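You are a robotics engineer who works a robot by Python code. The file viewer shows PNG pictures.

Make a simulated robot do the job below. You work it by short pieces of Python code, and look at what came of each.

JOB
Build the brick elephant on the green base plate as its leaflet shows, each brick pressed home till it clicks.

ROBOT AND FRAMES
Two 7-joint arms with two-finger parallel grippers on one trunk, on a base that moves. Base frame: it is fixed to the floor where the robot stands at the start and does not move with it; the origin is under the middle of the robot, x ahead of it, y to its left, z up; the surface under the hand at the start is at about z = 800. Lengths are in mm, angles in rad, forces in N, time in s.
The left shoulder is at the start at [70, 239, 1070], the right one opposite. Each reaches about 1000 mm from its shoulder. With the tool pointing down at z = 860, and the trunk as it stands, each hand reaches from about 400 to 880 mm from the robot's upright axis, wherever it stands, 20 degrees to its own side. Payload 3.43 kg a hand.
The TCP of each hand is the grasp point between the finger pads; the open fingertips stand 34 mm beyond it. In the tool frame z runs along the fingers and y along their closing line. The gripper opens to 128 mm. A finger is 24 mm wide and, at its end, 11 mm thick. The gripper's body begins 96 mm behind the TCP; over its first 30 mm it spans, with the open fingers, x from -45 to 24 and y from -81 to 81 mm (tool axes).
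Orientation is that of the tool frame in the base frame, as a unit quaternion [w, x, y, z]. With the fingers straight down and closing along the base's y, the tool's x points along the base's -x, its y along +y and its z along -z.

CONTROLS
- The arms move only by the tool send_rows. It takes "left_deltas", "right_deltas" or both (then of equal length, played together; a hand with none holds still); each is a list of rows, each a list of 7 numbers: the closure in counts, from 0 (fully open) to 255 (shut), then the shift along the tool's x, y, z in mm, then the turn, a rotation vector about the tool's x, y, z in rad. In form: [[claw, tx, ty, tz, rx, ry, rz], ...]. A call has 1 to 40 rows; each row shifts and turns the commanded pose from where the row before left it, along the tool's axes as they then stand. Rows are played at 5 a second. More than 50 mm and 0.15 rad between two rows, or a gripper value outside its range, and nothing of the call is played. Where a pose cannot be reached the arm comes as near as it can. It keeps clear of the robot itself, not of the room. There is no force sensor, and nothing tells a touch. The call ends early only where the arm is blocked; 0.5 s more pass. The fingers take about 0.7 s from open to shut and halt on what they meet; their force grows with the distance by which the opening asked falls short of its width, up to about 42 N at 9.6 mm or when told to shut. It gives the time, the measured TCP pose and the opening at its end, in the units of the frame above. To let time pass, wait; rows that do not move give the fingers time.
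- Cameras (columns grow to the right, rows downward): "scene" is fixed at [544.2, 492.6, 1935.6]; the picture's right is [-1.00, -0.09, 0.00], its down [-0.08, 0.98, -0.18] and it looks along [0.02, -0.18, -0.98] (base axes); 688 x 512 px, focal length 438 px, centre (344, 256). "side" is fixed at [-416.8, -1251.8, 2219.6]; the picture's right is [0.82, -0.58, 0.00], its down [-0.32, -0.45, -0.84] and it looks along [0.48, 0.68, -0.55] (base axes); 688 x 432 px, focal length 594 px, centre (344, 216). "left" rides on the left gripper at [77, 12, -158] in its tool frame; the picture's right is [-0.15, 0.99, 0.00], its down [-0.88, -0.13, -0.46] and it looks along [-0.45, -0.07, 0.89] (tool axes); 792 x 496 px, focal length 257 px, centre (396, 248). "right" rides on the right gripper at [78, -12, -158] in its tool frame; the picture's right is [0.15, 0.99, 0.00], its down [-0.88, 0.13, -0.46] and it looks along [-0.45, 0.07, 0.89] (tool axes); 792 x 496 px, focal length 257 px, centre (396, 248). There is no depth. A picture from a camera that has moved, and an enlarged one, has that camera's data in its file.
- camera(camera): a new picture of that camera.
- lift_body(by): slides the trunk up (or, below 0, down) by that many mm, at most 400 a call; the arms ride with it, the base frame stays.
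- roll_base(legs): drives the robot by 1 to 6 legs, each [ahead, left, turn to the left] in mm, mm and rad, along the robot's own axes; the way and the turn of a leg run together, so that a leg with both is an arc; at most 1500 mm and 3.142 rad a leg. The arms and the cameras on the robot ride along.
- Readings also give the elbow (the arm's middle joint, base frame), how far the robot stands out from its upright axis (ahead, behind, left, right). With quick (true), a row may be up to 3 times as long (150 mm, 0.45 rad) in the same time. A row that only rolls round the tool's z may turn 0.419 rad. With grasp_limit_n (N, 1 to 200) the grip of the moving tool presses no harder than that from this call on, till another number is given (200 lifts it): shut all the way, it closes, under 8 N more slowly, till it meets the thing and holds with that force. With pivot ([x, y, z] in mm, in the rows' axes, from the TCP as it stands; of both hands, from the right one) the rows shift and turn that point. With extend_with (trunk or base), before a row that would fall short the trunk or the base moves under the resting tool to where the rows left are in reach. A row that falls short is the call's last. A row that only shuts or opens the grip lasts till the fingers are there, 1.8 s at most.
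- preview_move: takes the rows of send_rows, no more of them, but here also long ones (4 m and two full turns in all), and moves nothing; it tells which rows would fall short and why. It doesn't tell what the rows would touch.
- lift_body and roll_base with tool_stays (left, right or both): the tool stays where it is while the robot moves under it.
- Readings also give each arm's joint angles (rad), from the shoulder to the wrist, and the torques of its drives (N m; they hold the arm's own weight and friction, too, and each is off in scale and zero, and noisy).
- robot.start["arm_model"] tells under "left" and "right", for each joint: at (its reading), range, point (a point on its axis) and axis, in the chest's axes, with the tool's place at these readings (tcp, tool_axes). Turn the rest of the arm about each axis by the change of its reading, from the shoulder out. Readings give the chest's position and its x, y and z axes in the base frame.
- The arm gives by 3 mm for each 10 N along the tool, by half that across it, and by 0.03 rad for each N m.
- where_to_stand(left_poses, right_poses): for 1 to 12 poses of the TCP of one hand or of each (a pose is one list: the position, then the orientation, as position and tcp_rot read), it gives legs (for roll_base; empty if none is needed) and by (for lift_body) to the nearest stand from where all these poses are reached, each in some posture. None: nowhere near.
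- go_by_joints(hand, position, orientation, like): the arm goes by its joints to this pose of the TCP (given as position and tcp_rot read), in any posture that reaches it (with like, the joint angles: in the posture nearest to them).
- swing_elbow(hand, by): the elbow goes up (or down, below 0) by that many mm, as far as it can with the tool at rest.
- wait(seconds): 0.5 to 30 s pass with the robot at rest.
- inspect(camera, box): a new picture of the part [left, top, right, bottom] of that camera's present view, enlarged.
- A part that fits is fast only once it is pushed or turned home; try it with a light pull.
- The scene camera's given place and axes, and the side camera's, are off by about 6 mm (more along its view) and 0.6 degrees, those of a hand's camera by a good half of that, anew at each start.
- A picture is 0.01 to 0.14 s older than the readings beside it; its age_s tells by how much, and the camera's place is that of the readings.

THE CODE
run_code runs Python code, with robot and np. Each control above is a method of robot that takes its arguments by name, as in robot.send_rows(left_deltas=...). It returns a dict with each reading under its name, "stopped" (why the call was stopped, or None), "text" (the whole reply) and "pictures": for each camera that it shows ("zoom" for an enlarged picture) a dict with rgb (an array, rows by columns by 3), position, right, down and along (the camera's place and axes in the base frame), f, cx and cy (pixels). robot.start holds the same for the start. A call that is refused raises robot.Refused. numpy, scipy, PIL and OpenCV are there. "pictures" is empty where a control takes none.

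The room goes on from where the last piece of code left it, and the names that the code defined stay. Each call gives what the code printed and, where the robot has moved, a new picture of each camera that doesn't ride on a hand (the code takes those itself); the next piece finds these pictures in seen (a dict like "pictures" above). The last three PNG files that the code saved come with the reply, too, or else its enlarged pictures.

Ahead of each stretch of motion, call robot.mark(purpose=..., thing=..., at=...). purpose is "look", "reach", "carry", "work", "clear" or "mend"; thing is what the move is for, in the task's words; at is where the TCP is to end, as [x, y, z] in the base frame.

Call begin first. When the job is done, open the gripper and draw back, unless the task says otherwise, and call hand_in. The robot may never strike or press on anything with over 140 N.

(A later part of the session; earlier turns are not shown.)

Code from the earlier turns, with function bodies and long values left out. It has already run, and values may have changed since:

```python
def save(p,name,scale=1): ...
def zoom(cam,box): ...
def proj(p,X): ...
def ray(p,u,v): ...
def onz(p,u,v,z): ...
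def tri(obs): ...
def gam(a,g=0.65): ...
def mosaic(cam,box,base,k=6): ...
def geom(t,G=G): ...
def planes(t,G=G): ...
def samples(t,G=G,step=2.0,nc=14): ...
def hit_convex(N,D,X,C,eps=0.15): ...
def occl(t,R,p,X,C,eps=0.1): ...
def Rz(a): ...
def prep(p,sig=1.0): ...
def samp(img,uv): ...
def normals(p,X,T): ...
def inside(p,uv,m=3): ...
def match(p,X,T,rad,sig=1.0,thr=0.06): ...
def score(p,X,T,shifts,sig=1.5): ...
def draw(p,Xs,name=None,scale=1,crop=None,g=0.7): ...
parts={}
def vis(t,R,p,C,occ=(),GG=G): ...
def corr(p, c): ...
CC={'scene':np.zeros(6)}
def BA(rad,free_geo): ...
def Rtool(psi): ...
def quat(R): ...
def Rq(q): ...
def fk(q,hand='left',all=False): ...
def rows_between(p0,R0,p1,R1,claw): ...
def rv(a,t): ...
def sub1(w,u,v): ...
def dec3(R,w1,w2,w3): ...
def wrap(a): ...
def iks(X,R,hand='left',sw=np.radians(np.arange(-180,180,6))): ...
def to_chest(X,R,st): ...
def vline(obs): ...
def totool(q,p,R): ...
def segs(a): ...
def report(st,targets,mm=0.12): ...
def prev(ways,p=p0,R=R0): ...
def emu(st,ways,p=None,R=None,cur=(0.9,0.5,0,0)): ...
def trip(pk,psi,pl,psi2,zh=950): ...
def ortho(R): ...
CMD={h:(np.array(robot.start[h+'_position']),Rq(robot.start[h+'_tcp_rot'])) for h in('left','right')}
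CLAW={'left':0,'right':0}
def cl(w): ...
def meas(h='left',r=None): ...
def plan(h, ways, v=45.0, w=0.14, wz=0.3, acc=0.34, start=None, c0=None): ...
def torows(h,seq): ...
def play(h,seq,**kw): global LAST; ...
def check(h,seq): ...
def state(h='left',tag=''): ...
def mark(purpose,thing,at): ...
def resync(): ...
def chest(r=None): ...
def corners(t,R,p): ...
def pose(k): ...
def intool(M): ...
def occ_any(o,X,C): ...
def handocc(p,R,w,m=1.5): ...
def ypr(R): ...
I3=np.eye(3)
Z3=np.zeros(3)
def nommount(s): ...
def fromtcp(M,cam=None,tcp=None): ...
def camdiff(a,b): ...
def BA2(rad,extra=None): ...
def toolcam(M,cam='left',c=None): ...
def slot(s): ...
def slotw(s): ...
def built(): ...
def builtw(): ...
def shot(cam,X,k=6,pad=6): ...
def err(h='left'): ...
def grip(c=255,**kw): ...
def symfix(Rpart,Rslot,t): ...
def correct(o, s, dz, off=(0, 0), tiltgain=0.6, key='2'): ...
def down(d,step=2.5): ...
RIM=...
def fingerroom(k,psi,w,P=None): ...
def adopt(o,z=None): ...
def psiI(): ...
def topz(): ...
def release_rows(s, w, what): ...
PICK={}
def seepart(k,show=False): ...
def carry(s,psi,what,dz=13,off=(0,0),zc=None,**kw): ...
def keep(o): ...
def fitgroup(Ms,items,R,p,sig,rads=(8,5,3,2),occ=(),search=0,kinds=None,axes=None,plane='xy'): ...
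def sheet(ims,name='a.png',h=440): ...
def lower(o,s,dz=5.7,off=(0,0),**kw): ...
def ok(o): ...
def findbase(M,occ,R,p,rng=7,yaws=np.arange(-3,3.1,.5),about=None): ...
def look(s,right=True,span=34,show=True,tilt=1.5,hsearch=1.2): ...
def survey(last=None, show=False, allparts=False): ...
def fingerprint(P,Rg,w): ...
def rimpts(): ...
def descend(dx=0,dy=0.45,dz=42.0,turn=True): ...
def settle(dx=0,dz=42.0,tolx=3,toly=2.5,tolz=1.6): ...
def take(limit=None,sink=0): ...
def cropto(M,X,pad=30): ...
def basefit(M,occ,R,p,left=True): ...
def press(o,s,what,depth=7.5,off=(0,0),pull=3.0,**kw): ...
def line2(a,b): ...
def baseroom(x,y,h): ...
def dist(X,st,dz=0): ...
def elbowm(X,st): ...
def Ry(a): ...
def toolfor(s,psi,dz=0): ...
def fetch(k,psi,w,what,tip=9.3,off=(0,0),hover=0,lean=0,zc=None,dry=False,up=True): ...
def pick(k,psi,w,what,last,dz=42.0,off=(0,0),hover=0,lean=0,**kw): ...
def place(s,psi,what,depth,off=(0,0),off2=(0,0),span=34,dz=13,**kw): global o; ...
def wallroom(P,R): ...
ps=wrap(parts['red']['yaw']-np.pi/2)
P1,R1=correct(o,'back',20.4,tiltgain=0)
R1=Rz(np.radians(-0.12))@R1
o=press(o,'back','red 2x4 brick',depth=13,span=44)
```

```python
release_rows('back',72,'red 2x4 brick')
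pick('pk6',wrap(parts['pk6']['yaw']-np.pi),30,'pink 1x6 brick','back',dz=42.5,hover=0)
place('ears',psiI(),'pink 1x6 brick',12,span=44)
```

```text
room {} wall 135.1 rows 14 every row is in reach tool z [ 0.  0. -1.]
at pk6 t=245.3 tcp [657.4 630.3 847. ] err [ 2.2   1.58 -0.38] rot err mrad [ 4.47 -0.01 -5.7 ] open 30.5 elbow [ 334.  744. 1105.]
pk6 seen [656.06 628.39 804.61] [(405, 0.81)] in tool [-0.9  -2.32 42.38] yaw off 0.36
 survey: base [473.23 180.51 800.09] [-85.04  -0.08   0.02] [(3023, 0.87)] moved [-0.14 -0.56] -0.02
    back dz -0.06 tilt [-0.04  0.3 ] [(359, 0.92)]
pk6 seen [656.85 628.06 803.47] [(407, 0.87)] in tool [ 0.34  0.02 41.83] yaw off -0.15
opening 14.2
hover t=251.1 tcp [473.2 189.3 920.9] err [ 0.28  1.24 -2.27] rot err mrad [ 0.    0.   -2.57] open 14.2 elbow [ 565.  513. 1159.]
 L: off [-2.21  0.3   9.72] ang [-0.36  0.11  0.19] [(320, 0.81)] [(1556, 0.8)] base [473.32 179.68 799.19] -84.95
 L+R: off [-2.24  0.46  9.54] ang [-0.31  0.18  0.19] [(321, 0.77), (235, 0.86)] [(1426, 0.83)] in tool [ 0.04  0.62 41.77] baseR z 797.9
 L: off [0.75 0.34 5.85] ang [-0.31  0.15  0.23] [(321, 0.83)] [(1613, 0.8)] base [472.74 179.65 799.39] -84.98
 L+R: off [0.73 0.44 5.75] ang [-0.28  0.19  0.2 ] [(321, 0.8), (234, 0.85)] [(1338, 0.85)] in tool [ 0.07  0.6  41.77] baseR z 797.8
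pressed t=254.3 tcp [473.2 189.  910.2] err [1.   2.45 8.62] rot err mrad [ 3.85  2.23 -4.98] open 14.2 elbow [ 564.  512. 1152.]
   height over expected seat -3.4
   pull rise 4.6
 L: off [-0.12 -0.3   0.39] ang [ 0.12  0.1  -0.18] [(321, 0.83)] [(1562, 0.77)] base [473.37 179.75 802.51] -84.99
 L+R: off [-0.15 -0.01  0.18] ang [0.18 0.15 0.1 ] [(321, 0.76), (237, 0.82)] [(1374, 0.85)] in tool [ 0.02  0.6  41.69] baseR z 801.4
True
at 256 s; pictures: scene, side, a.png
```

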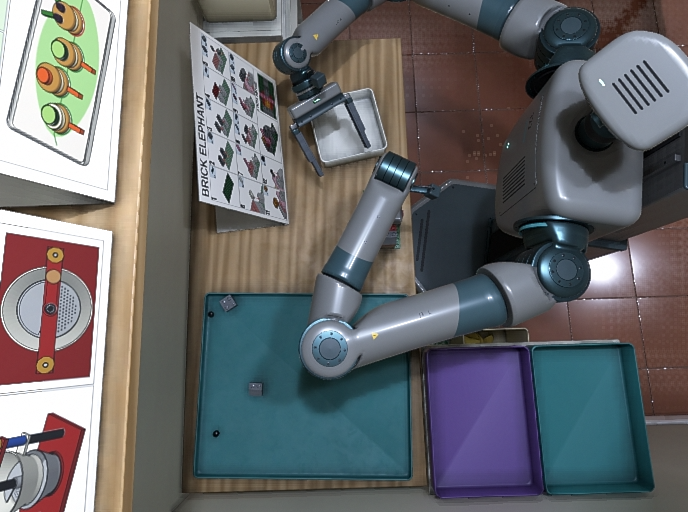

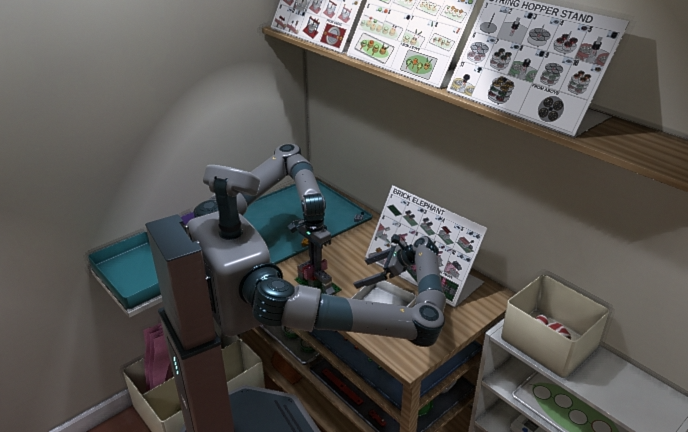

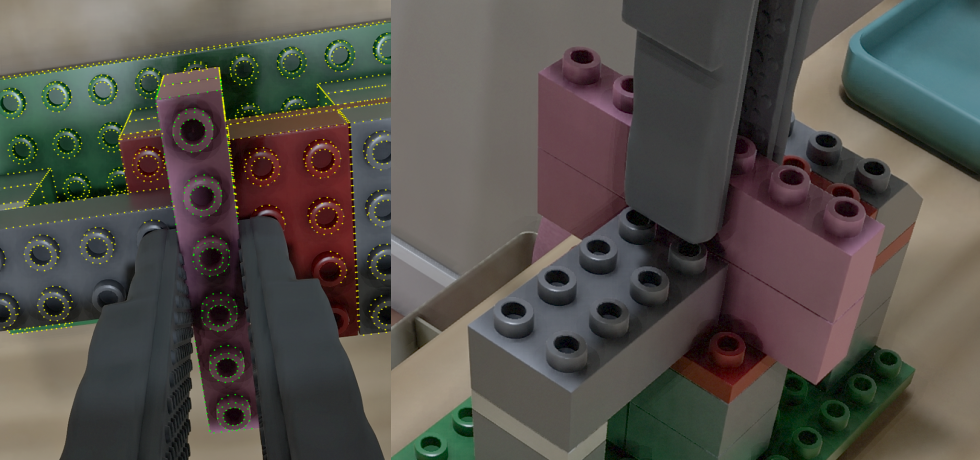

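```python
ims=[]
for k,box in(('gA',[198,286,246,322]),('or',[312,286,360,322])):
    Z=corr(zoom('scene',box),CC['scene']);Z['rgb']=np.ascontiguousarray(Z['rgb']);t,R,p=pose(k)
    f=fitgroup([Z],[(t,I3,Z3)],R,p,[3,3,.1,.1,.1,3],search=5,rads=(10,6,4));print(k,f['p'],ypr(f['R']),f['info'],Z['f']);parts[k]['scene']=f['p']
    ims.append(draw(Z,[f['X'][0],rimpts()],g=.6))
sheet(ims,h=512)
```

```text
gA [846.52 432.46 804.28] [-141.59   -0.01    0.  ] [(264, 0.95)] 6234.0
or [573.82 419.63 804.28] [-142.42   -0.     -0.  ] [(266, 0.08)] 6234.0
at 256 s; pictures: a.png
```

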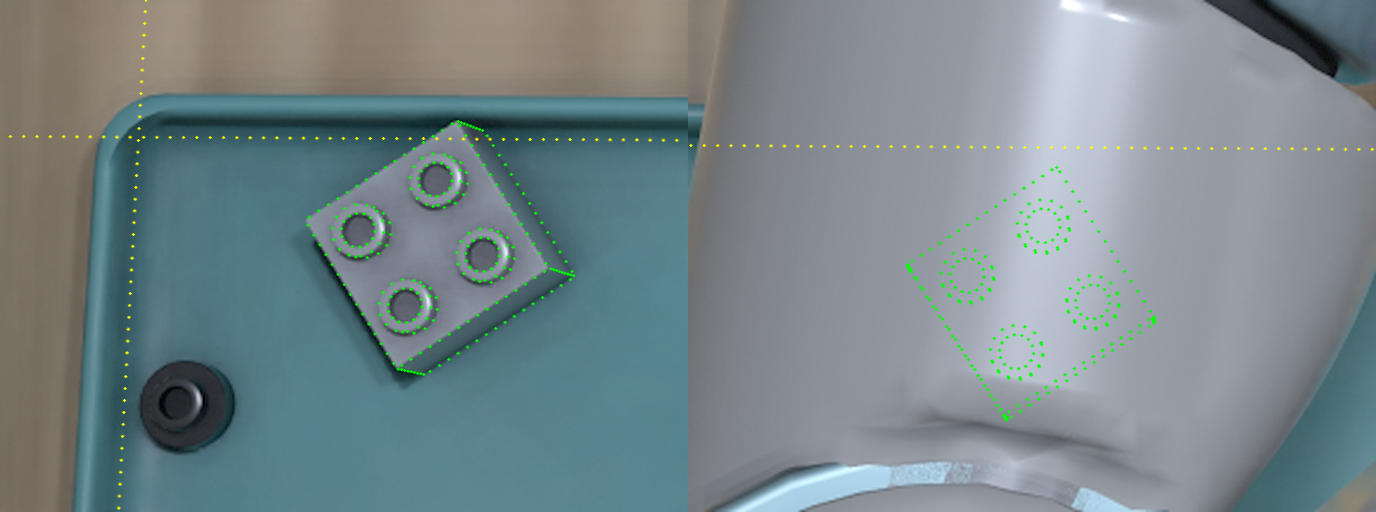

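```python
Zs=corr(zoom('scene',[198,286,246,322]),CC['scene'])
a_,b_=onz(Zs,200,113,818.5)[:2],onz(Zs,680,118,818.5)[:2];print(a_,b_)
d0=(RIM[0][0]-a_)@np.array([-0.072,0.997]);print(d0)
RIM[0]=(RIM[0][0]-d0*np.array([-0.072,0.997]),RIM[0][1]-d0*np.array([-0.072,0.997]))
a_=onz(Zs,107,300,818.5)[:2];d1=(a_-RIM[1][0])@np.array([0.997,0.08]);print(d1);RIM[1]=(RIM[1][0]+d1*np.array([.997,.08]),RIM[1][1]+d1*np.array([.997,.08]))
parts['gA']['p'][:2]=parts['gA']['scene'][:2]+[-2.2,-0.8]
release_rows('ears',25,'pink 1x6 brick')
ps=wrap(parts['gA']['yaw']+np.pi/2)
d,a=fetch('gA',ps,37,'grey 2x2 brick',tip=10,off=(3,0),hover=19)
survey('ears')
M=PICK['M'];f=PICK['f'];Pf=f['p']*[1,1,0]+Rtool(ps)@[3,0.9,0]+[0,0,818.5+34]
sheet([draw(M,[f['X'][0],fingerprint(Pf,PICK['Rg'],37),rimpts()],g=.55)],h=560)
```

```text
[891.34 412.03] [805.49 406.32]
4.3843847143353685
4.067700988973675
room {'e1': 12.0, 'rim0': -1.1} wall 30.9 rows 14 every row is in reach tool z [ 0.  0. -1.]
at gA t=260.5 tcp [843.9 434.8 862.9] err [ 1.44  0.78 -3.48] rot err mrad [-0.93  2.67  0.38] open 36.4 elbow [ 533.  576. 1107.]
gA seen [846.72 432.41 803.98] [(241, 0.94)] in tool [-3.68  0.88 58.91] yaw off 0.01
 survey: base [474.01 180.06 798.49] [-84.91  -0.26   0.1 ] [(2863, 0.86)] moved [0.64 0.31] 0.08
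    ears dz 0.07 tilt [-0.18 -0.12] [(374, 0.96)]
at 261 s; pictures: scene, side, a.png
```

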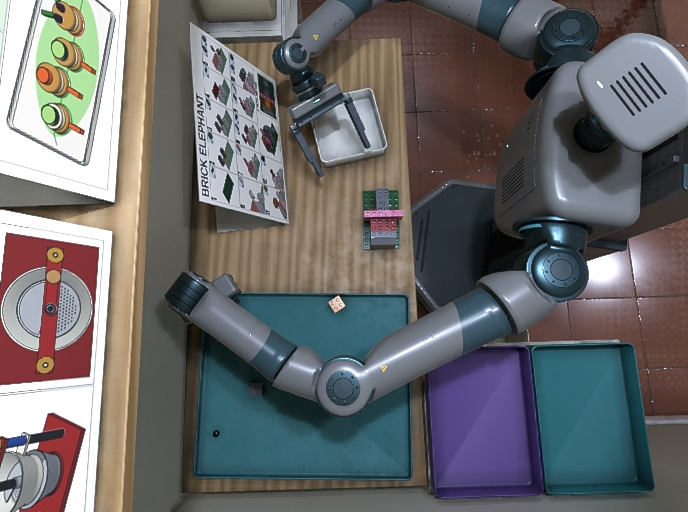

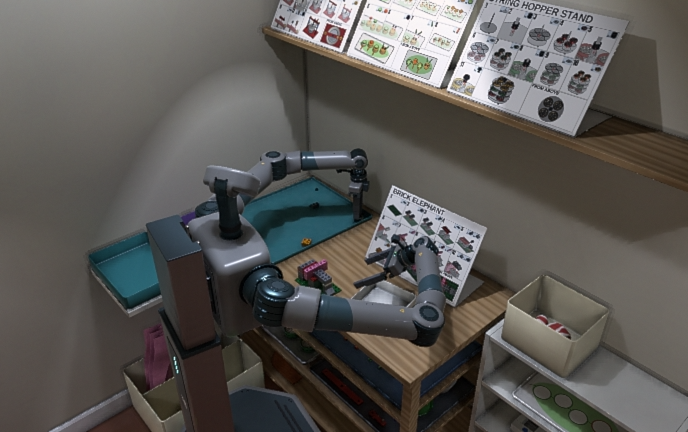

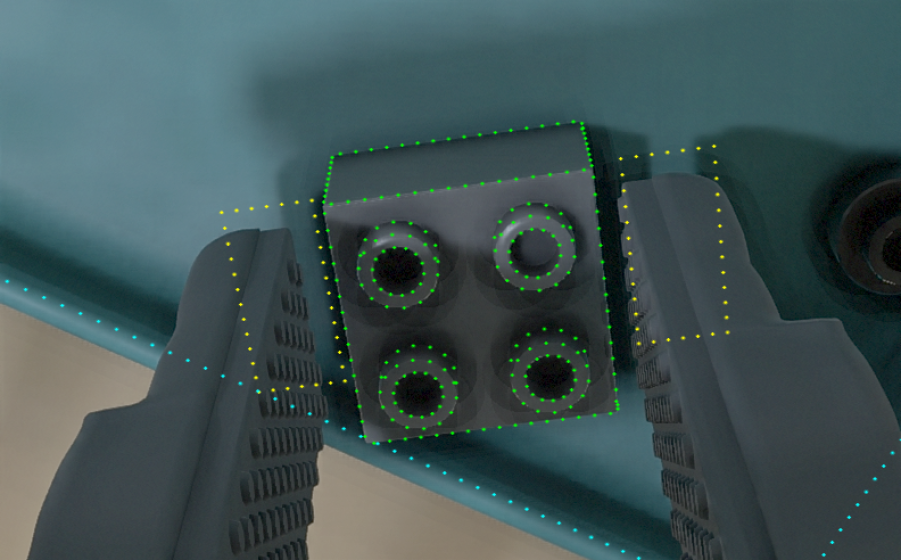

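```python
d=PICK['d'];p,R=PICK['tcp'];pc,Rc=CMD['left'];c=CLAW['left']
P=pc+R@(d-[-6.7,0.0,42.3]);h=pc[2]-P[2];X,Y=R[:,0],R[:,1]
seq=[(P+[0,0,h*x],Rc,c) for x in(0.92,0.65,0.35,0.1,0)]+[(P+3.2*Y,Rc,c),(P+6.5*Y,Rc,c),(P+6.5*Y,Rc,c),(P+4.6*Y-1.5*X,Rc,c),(P+4.6*Y-4.6*X,Rc,c)]
play('left',seq);state()
parts['gA']['p']=PICK['f']['p']+4.3*Y*[1,1,0]
d,a=seepart('gA');sheet([PICK['im']],h=480)
```

```text
t=263.0 tcp [849.3 437.4 848.5] err [ 1.61  1.23 -1.26] rot err mrad [-0.93  2.67  0.38] open 36.4 elbow [ 536.  570. 1097.]
gA seen [849.95 436.   804.05] [(240, 0.88)] in tool [-1.54 -0.24 44.45] yaw off 0.01
at 263 s; pictures: scene, side, a.png
```

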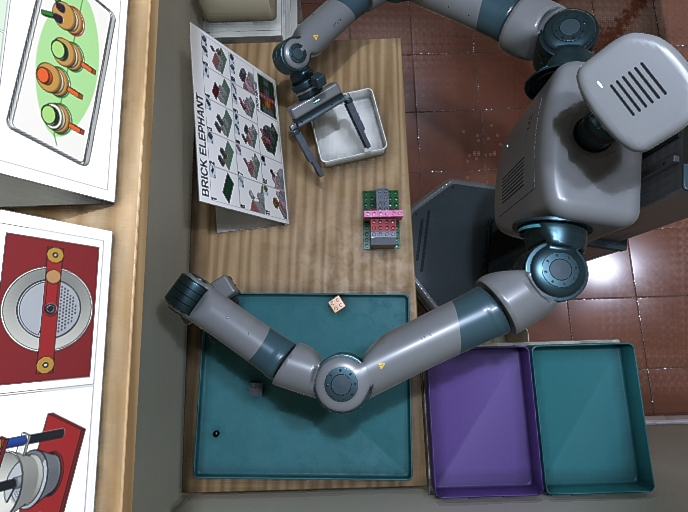

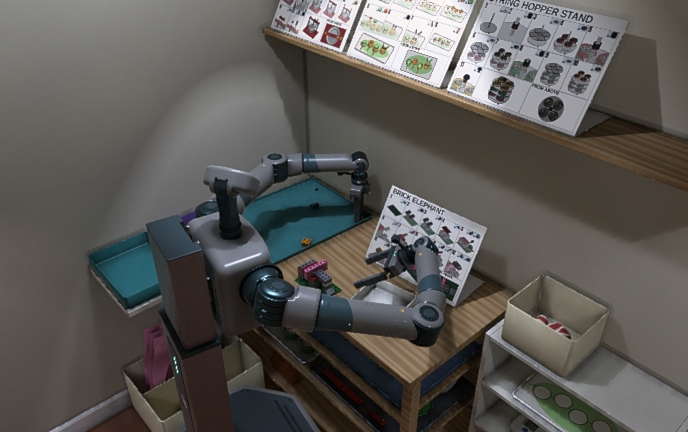

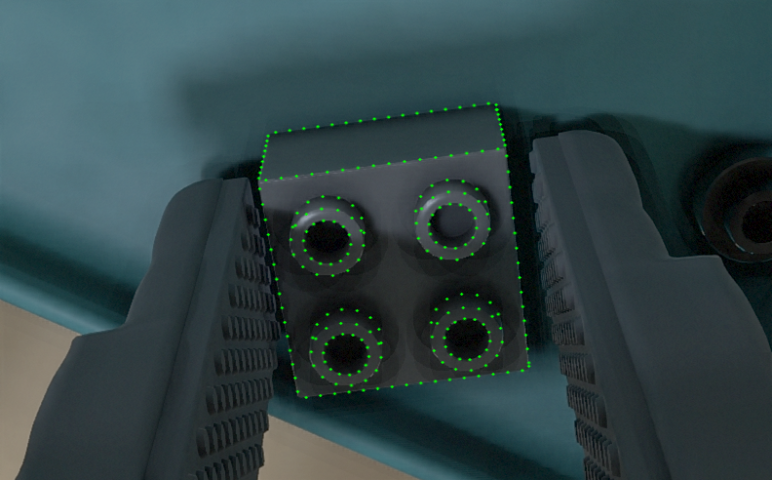

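```python
take(sink=1.5)
place('skull',psiI()-np.pi/2,'grey 2x2 brick',9,off=(4.5,0),off2=(0.7,0))
```

```text
opening 30.3
hover t=268.3 tcp [476.2 162.3 921.2] err [ 0.95  1.16 -3.09] rot err mrad [-2.95  2.7  -1.04] open 30.3 elbow [ 575.  486. 1150.]
 L: off [2.82 1.36 9.17] ang [-0.2   0.49  0.17] [(205, 0.77)] [(953, 0.86)] base [473.49 180.2  798.98] -84.77
 L+R: off [2.92 1.33 8.98] ang [-0.36  0.38  0.05] [(208, 0.78), (160, 0.71)] [(1646, 0.87)] in tool [-0.86  0.55 42.88] baseR z 798.2
 L: off [ 0.83 -0.35  5.56] ang [ 0.14  0.81 -0.01] [(184, 0.6)] [(877, 0.84)] base [473.55 180.58 799.14] -84.92
 L+R: off [ 0.97 -0.35  5.55] ang [ 0.09 -0.07  0.07] [(184, 0.74), (162, 0.77)] [(1609, 0.87)] in tool [-1.08  0.54 43.04] baseR z 798.2
Traceback (most recent call last):
  File "code73", line 3, in <module>
    place('skull',psiI()-np.pi/2,'grey 2x2 brick',9,off=(4.5,0),off2=(0.7,0))
    ~~~~~^^^^^^^^^^^^^^^^^^^^^^^^^^^^^^^^^^^^^^^^^^^^^^^^^^^^^^^^^^^^^^^^^^^^
  File "code60", line 11, in place
    o=lower(o,s,off=off2,span=span);assert o['good'] and np.abs(o['d'][:2]).max()<1.5,'low'
                                           ^^^^^^^^^^^^^^^^^^^^^^^^^^^^^^^^^^^^^^^^^^
AssertionError: low
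at 270 s; pictures: scene, side, a.png
```

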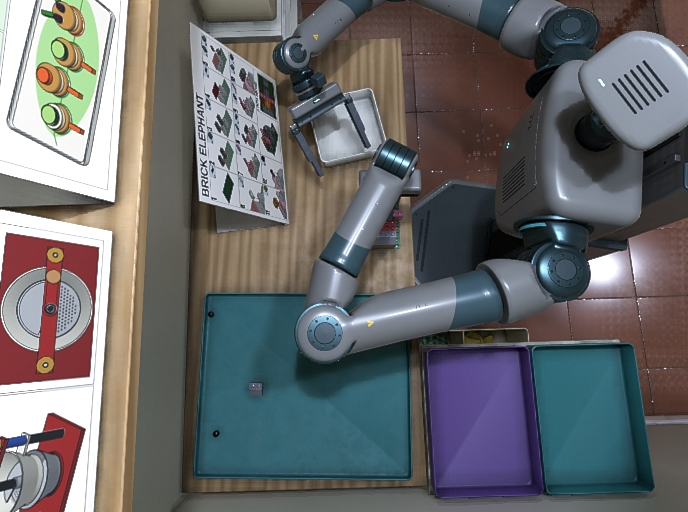

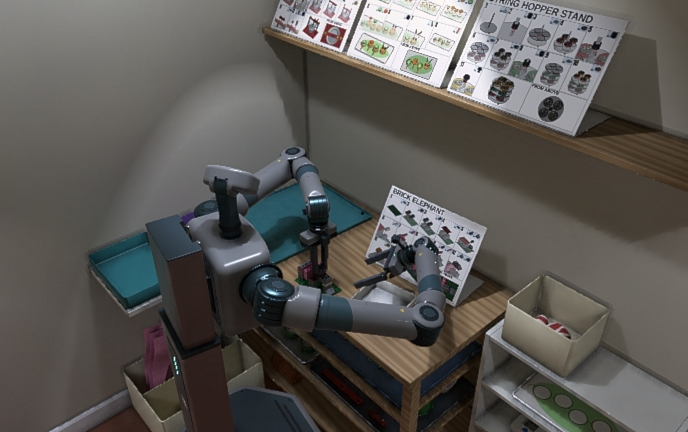

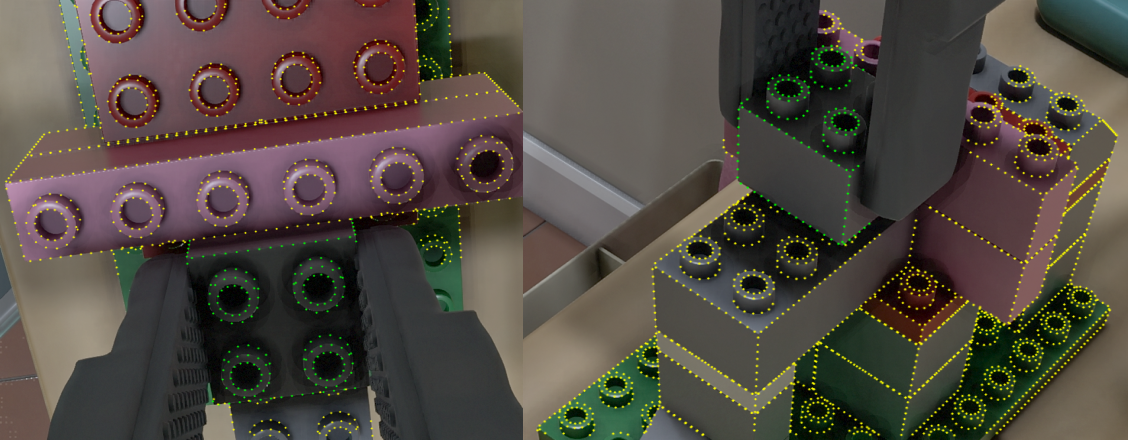

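```python
o=press(o,'skull','grey 2x2 brick',depth=9,off=(0.1,0));print(ok(o));sheet([o['ims'][0],gam(o['MR']['rgb'],.55)],h=460)
```

```text
pressed t=271.5 tcp [475.2 164.4 914.1] err [1.21 0.09 7.64] rot err mrad [ 5.34  1.36 -1.63] open 30.3 elbow [ 574.  488. 1144.]
   height over expected seat -1.4
   pull rise 0.1
 L: off [ 0.09  0.16 -0.07] ang [0.18 0.22 0.05] [(180, 0.7)] [(853, 0.8)] base [474.14 179.72 800.6 ] -84.89
 L+R: off [0.06 0.22 0.11] ang [ 0.14 -0.26  0.1 ] [(175, 0.78), (158, 0.86)] [(1590, 0.88)] in tool [-1.15  0.63 43.08] baseR z 802.4
True
at 273 s; pictures: scene, side, a.png
```

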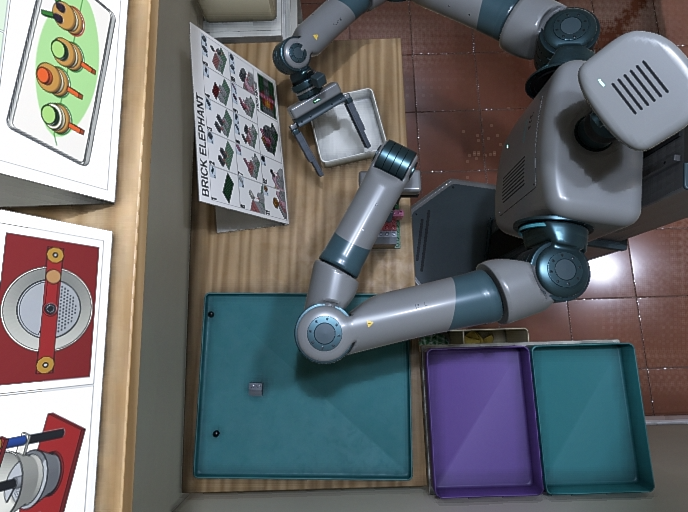

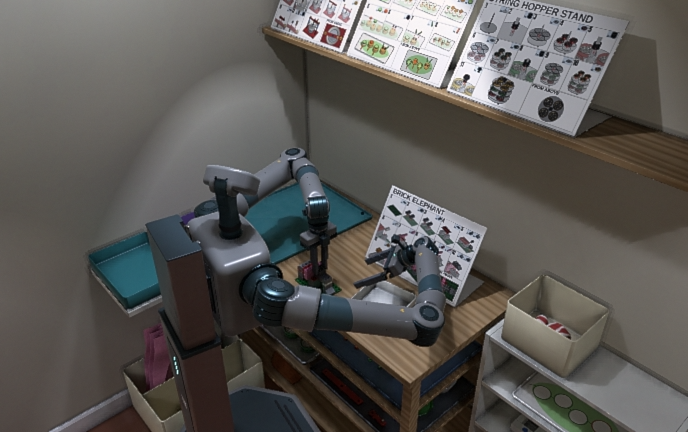

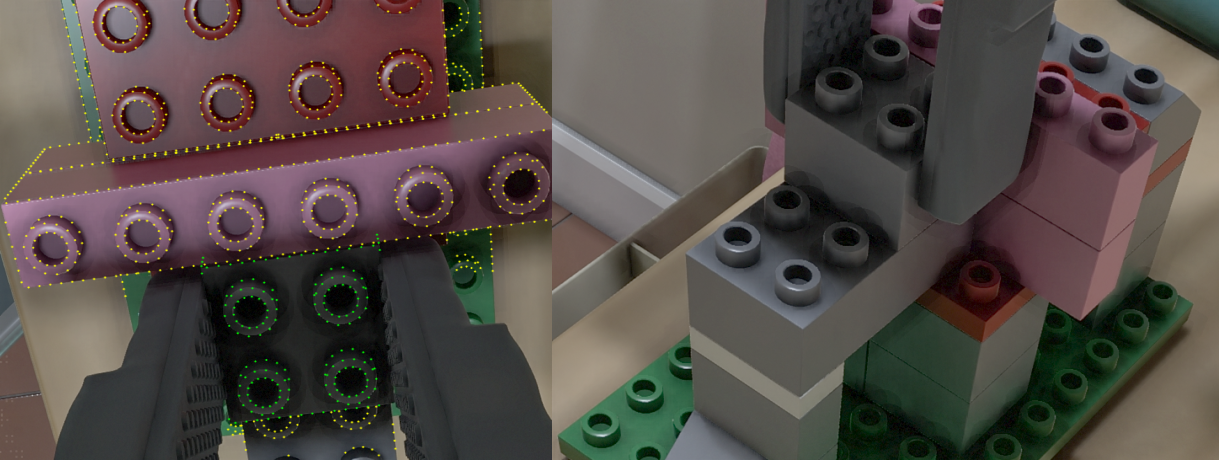

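```python
def place(s,psi,what,depth,off=(0,0),off2=(0,0),span=34,dz=15,**kw):
    global o
    good=lambda o:'f2' in o and o['fb']['info'][0][1]>.6 and min(x[1] for x in o['f2']['info'])>.55
    o=carry(s,psi,what,off=off,span=span,dz=dz,**kw);assert good(o) and np.abs(o['d'][:2]-off).max()<5,'hover'
    o=lower(o,s,off=off2,span=span);assert good(o) and np.abs(o['d'][:2]).max()<1.6,'low'
    o=press(o,s,what,depth=depth,span=span);print(ok(o));sheet([o['ims'][0],gam(o['MR']['rgb'],.55)],h=460)
release_rows('skull',40,'grey 2x2 brick')
pick('s2',wrap(parts['s2']['yaw']+np.pi/2),46,'grey 2x2 slope brick','skull',dz=42,off=(1,0),hover=22)
place('brow',psiI()-np.pi/2,'grey 2x2 slope brick',9,off=(5,0),off2=(0.7,0))
```

```text
room {} wall 99.0 rows 26 every row is in reach tool z [ 0.  0. -1.]
at s2 t=280.2 tcp [753.6 636.4 867.5] err [ 2.65  0.5  -1.38] rot err mrad [ 0.   0.  -4.2] open 46.0 elbow [ 416.  699. 1118.]
s2 seen [753.08 636.4  804.62] [(189, 0.91)] in tool [-0.01  0.52 62.88] yaw off 0.10
 survey: base [473.58 181.29 798.56] [-84.94  -0.03   0.06] [(2886, 0.87)] moved [-0.57  1.57] -0.05
    skull dz -0.03 tilt [-0.17  0.04] [(248, 0.94)]
s2 seen [752.91 636.53 804.05] [(189, 0.88)] in tool [-1.43  0.27 42.15] yaw off 0.12
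opening 30.2
hover t=288.7 tcp [478.8 130.9 923.1] err [ 1.12  1.01 -2.39] rot err mrad [ 5.65  0.25 -2.08] open 30.2 elbow [ 586.  451. 1147.]
 L: off [ 3.48  0.97 11.38] ang [-0.83  0.61  0.16] [(152, 0.72)] [(905, 0.84)] base [473.75 180.83 799.1 ] -84.77
 L+R: off [ 3.23  0.95 11.91] ang [-0.78  0.63  0.07] [(152, 0.71), (94, 0.76)] [(1528, 0.86)] in tool [-1.38  0.52 41.75] baseR z 799.0
 L: off [1.07 0.5  5.68] ang [ 0.02  0.02 -0.06] [(133, 0.72)] [(821, 0.86)] base [473.88 180.37 799.05] -84.89
 L+R: off [0.94 0.45 5.93] ang [-0.01 -0.08 -0.16] [(132, 0.7), (95, 0.79)] [(1488, 0.88)] in tool [-1.38  0.5  41.78] baseR z 798.9
pressed t=291.7 tcp [476.2 134.6 911.3] err [0.25 1.09 6.96] rot err mrad [-0.35 -1.95 -2.95] open 30.2 elbow [ 586.  455. 1137.]
   height over expected seat -2.0
   pull rise 1.3
 L: off [ 0.17  0.08 -0.  ] ang [ 0.02  0.54 -0.16] [(129, 0.75)] [(773, 0.82)] base [474.49 179.44 799.65] -84.90
 L+R: off [ 0.13 -0.08  0.08] ang [-0.21  0.56 -0.6 ] [(124, 0.74), (95, 0.81)] [(1409, 0.88)] in tool [-1.42  0.37 41.86] baseR z 799.9
True
at 293 s; pictures: scene, side, a.png
```

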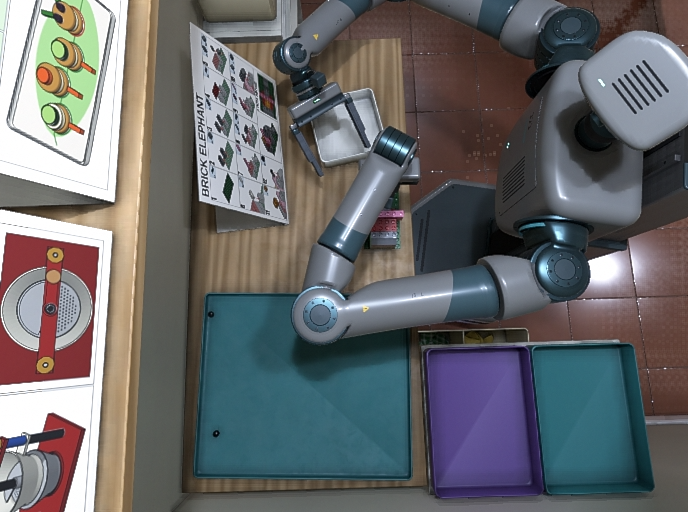

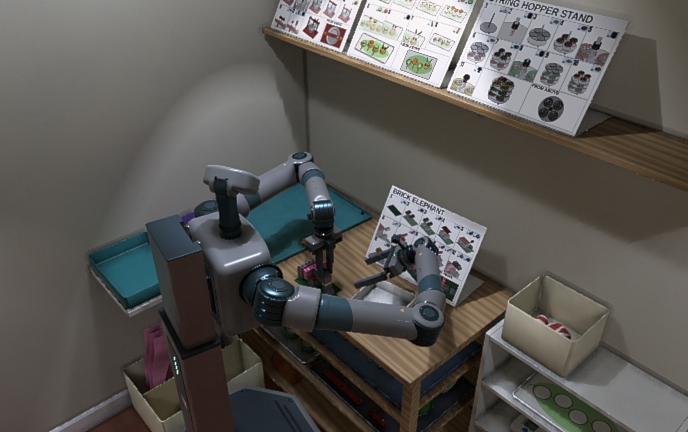

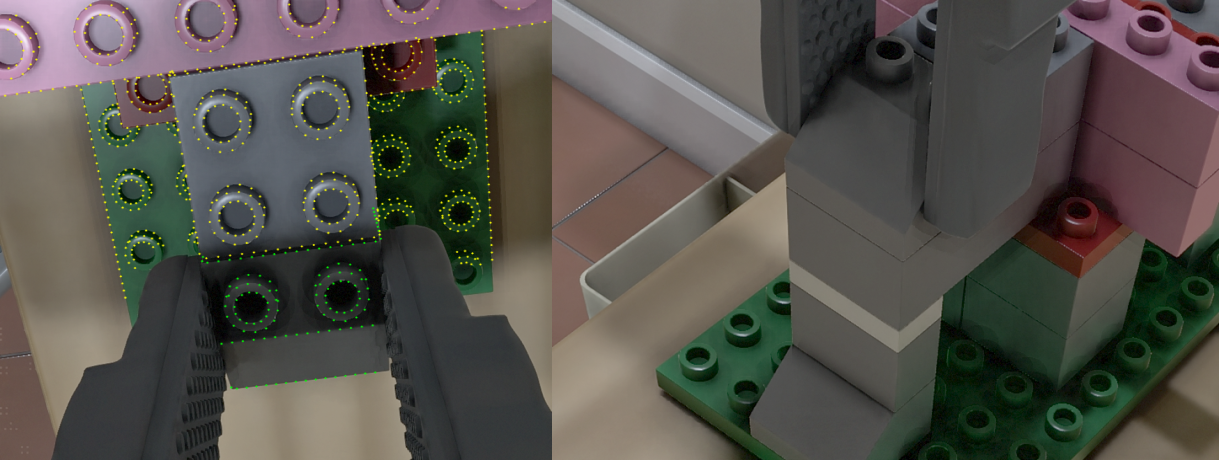

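```python
release_rows('brow',40,'grey 2x2 slope brick')
ps=wrap(parts['or']['yaw']+np.pi/2)
d,a=fetch('or',ps,38,'orange 2x2 brick',tip=10,off=(4.5,0),hover=21)
survey('brow')
M=PICK['M'];f=PICK['f'];Pf=f['p']*[1,1,0]+Rtool(ps)@[4.5,0.3,0]+[0,0,818.5+34]
sheet([draw(M,[f['X'][0],fingerprint(Pf,PICK['Rg'],38),rimpts()],g=.55)],h=500)
```

```text
room {'rim0': 2.4} wall 305.4 rows 11 every row is in reach tool z [ 0.  0. -1.]
at or t=297.3 tcp [569.4 418.5 866.6] err [ 1.5   0.35 -1.78] rot err mrad [ 1.8  -0.87 -4.24] open 38.3 elbow [ 396.  716. 1108.]
or seen [571.97 413.71 803.6 ] [(241, 0.84)] in tool [-5.42 -1.03 62.99] yaw off 0.24
 survey: base [473.1  182.48 799.71] [-84.96  -0.18   0.11] [(2890, 0.85)] moved [-1.39  3.04] -0.05
    brow dz 0.11 tilt [0.05 0.48] [(191, 0.8)]
at 297 s; pictures: scene, side, a.png
```

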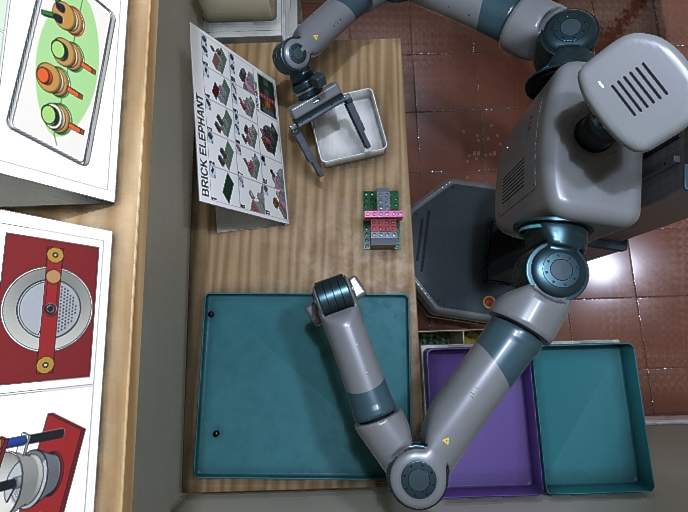

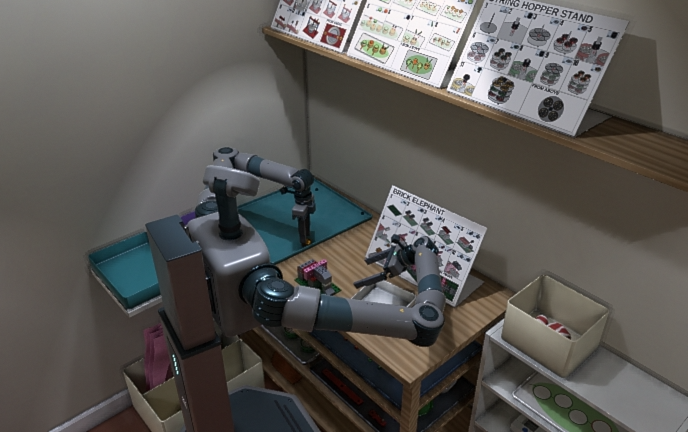

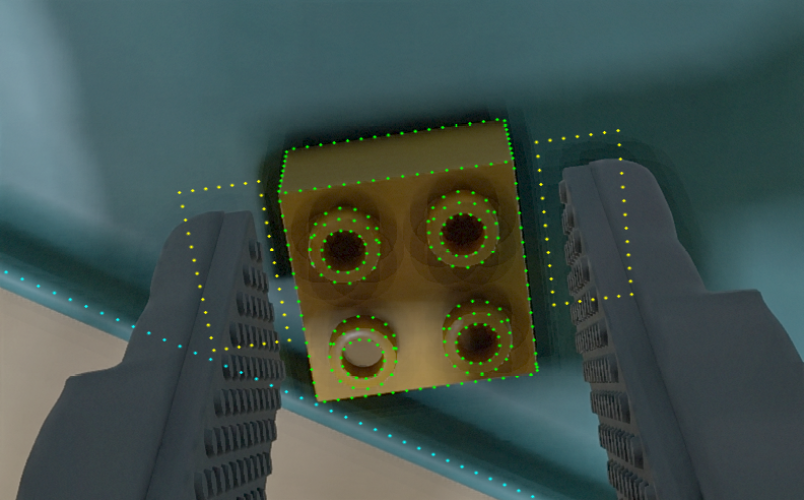

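```python
d,a=descend(dx=-6.3,dy=0.0,dz=42.0);state();assert d[2]<44.5
take(sink=max(0,d[2]-42.5))
place('seat',psiI()-np.pi/2,'orange 2x2 brick',10,off=(-4,0),off2=(-0.7,0))
```

```text
or seen [570.14 414.06 803.63] [(239, 0.82)] in tool [-6.04  0.34 42.96] yaw off 0.23
 t=298.5 tcp [566.2 418.5 846.6] err [-0.36  0.25 -0.79] rot err mrad [ 2.67  0.93 -8.51] open 38.3 elbow [ 399.  711. 1096.]
opening 30.3
hover t=302.5 tcp [469.7 224.9 924.4] err [ 0.74  0.58 -1.44] rot err mrad [ 1.47 -1.35 -1.72] open 30.3 elbow [ 546.  550. 1142.]
 L: off [-5.58  0.57 11.31] ang [-0.16  0.09  0.08] [(189, 0.79)] [(744, 0.76)] base [473.25 181.23 799.99] -84.86
 L+R: off [-5.63  0.86 11.4 ] ang [0.14 0.09 0.61] [(189, 0.81), (172, 0.53)] [(1438, 0.88)] in tool [-6.48  0.66 42.5 ] baseR z 798.3
Traceback (most recent call last):
  File "code77", line 4, in <module>
    place('seat',psiI()-np.pi/2,'orange 2x2 brick',10,off=(-4,0),off2=(-0.7,0))
    ~~~~~^^^^^^^^^^^^^^^^^^^^^^^^^^^^^^^^^^^^^^^^^^^^^^^^^^^^^^^^^^^^^^^^^^^^^^
  File "code75", line 5, in place
    o=carry(s,psi,what,off=off,span=span,dz=dz,**kw);assert good(o) and np.abs(o['d'][:2]-off).max()<5,'hover'
                                                            ^^^^^^^^^^^^^^^^^^^^^^^^^^^^^^^^^^^^^^^^^^
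AssertionError: hover
at 303 s; pictures: scene, side, a.png
```

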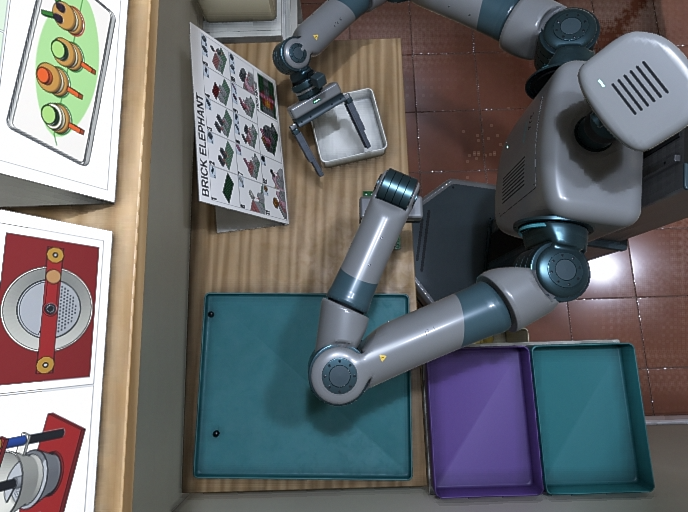

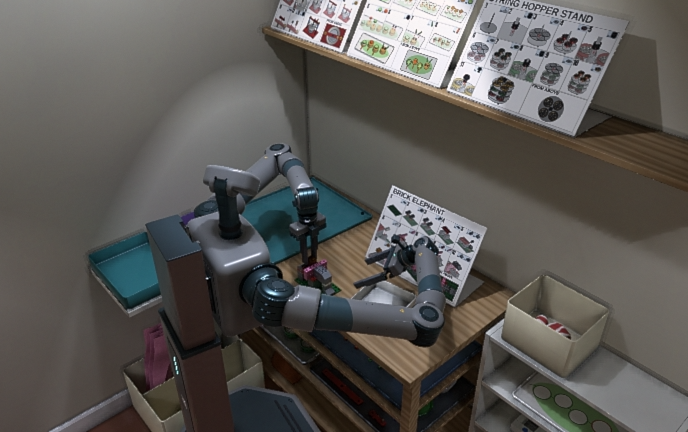

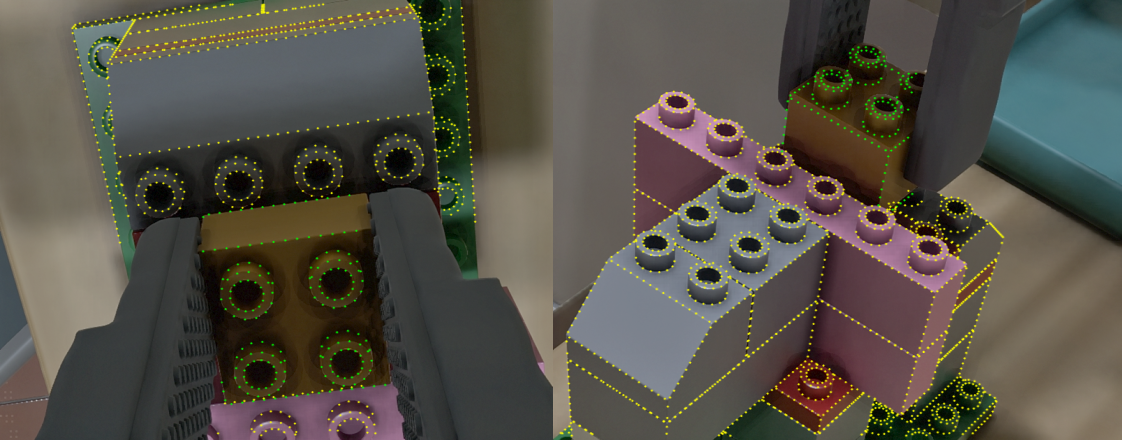

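```python
o=lower(o,'seat',off=(-0.9,0))
```

```text
L: off [-1.26 -0.16  6.16] ang [ 0.01  0.22 -0.04] [(191, 0.78)] [(765, 0.75)] base [473.07 180.36 797.97] -84.87
 L+R: off [-1.23 -0.28  6.09] ang [-0.08  0.23 -0.37] [(191, 0.8), (160, 0.5)] [(1420, 0.88)] in tool [-6.6  0.5 42.7] baseR z 798.3
at 304 s; pictures: scene, side, a.png
```

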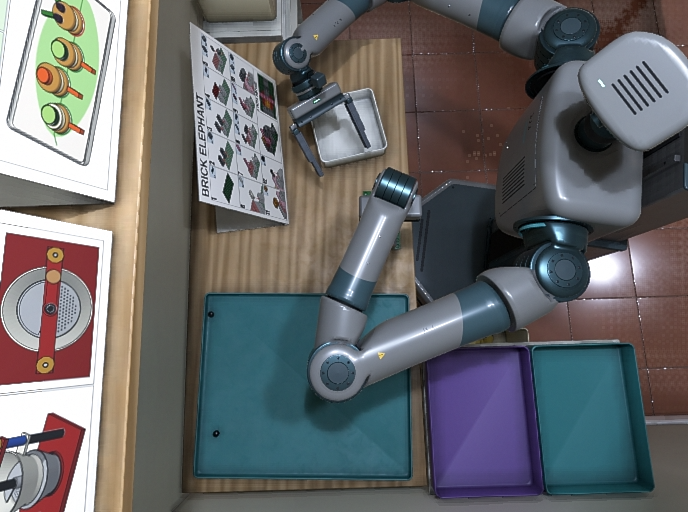

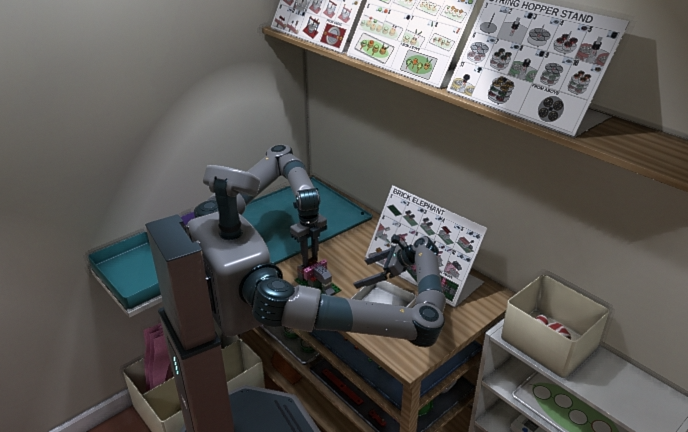

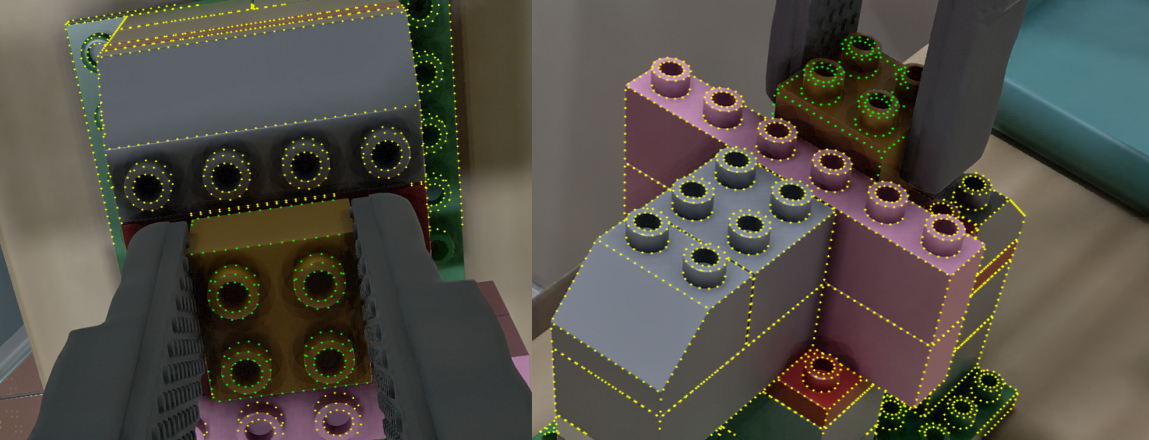

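```python
o=press(o,'seat','orange 2x2 brick',depth=10.5,off=(-0.1,0));print(ok(o));sheet([o['ims'][0],gam(o['MR']['rgb'],.55)],h=460)
```

```text
pressed t=305.5 tcp [470.5 217.8 915. ] err [ 1.35 -0.74 11.47] rot err mrad [ 4.13 -0.54 -3.49] open 30.3 elbow [ 552.  549. 1137.]
   height over expected seat 1.0
   pull rise 1.6
 L: off [0.1  0.07 3.33] ang [-0.08  0.24 -0.41] [(191, 0.74)] [(727, 0.77)] base [473.02 180.64 800.15] -84.84
 L+R: off [-0.22  0.07  4.06] ang [-0.17  0.1  -0.66] [(190, 0.78), (156, 0.85)] [(1436, 0.87)] in tool [-6.24  0.46 41.83] baseR z 798.8
False
at 307 s; pictures: scene, side, a.png
```

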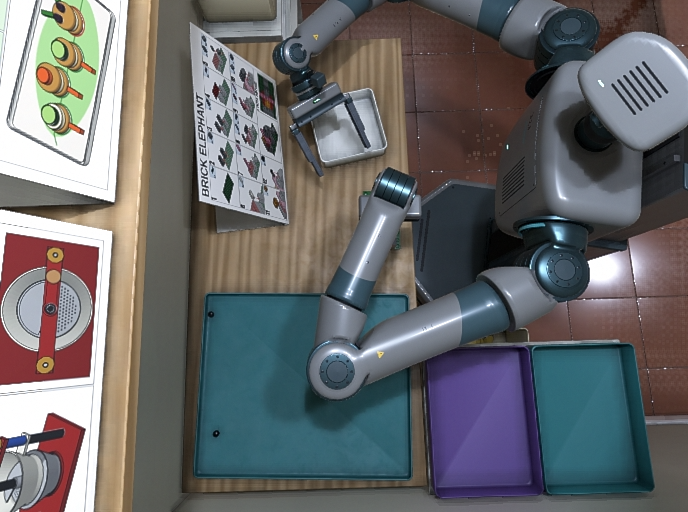

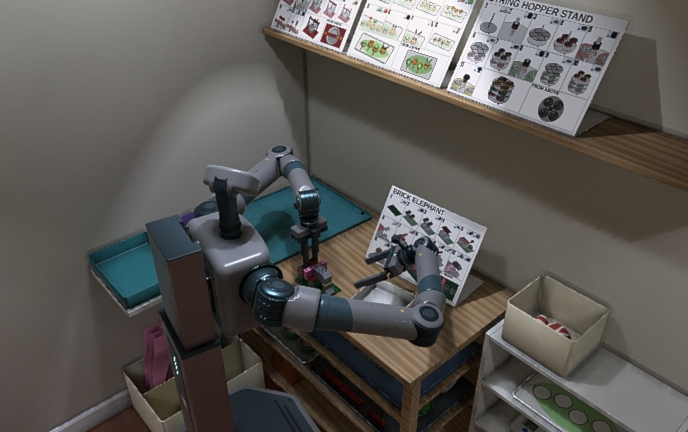

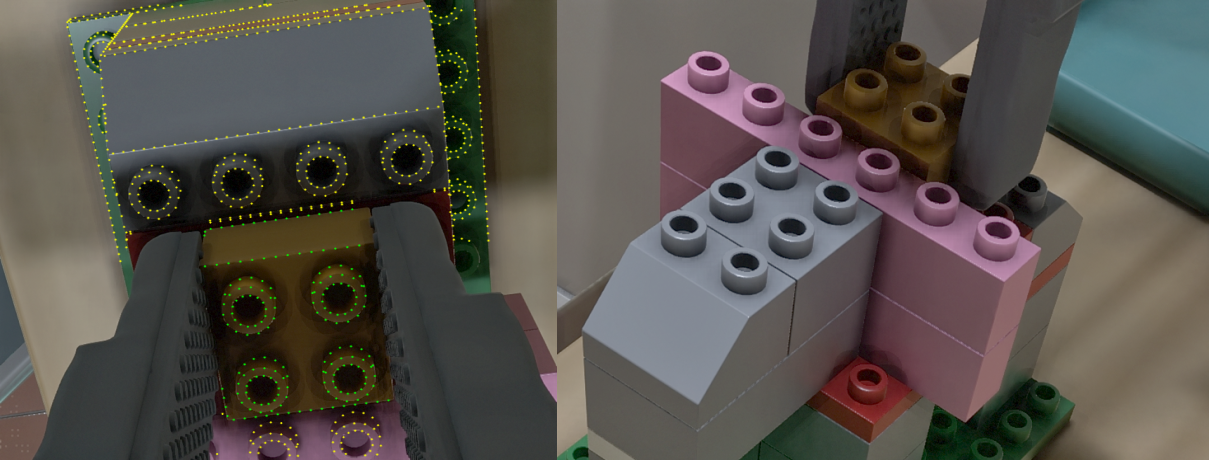

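```python
keep(o);pc,Rc=CMD['left'];P1,R1=correct(o,'seat',7.0,off=(-0.2,0),tiltgain=0.7)
mark('mend','orange 2x2 brick',P1-[0,0,7])
play('left',[(pc+[0,0,2],Rc,255),(P1,R1,255)]);state()
o=look('seat');keep(o);sheet([draw(o['ML'],[o['f2']['X'][0],o['fb']['X'][0]],scale=1.5,crop=cropto(o['ML'],o['f2']['X'][0],70),g=.5),draw(o['MR'],[o['f2']['X'][1]],scale=2,crop=cropto(o['MR'],o['f2']['X'][1],70),g=.5)],h=600)
```

```text
t=307.2 tcp [471.5 218.4 918.8] err [ 2.78 -0.12 -1.16] rot err mrad [ 3.35  6.13 -3.53] open 30.3 elbow [ 549.  545. 1140.]
 L: off [-0.14  0.36  6.64] ang [-0.24  0.14 -0.55] [(191, 0.75)] [(797, 0.75)] base [474.52 180.25 799.48] -84.88
 L+R: off [-0.21  0.66  6.97] ang [ 0.04 -0.38 -0.11] [(190, 0.8), (156, 0.76)] [(1431, 0.88)] in tool [-6.33  0.62 41.85] baseR z 799.1
at 307 s; pictures: scene, side, a.png
```

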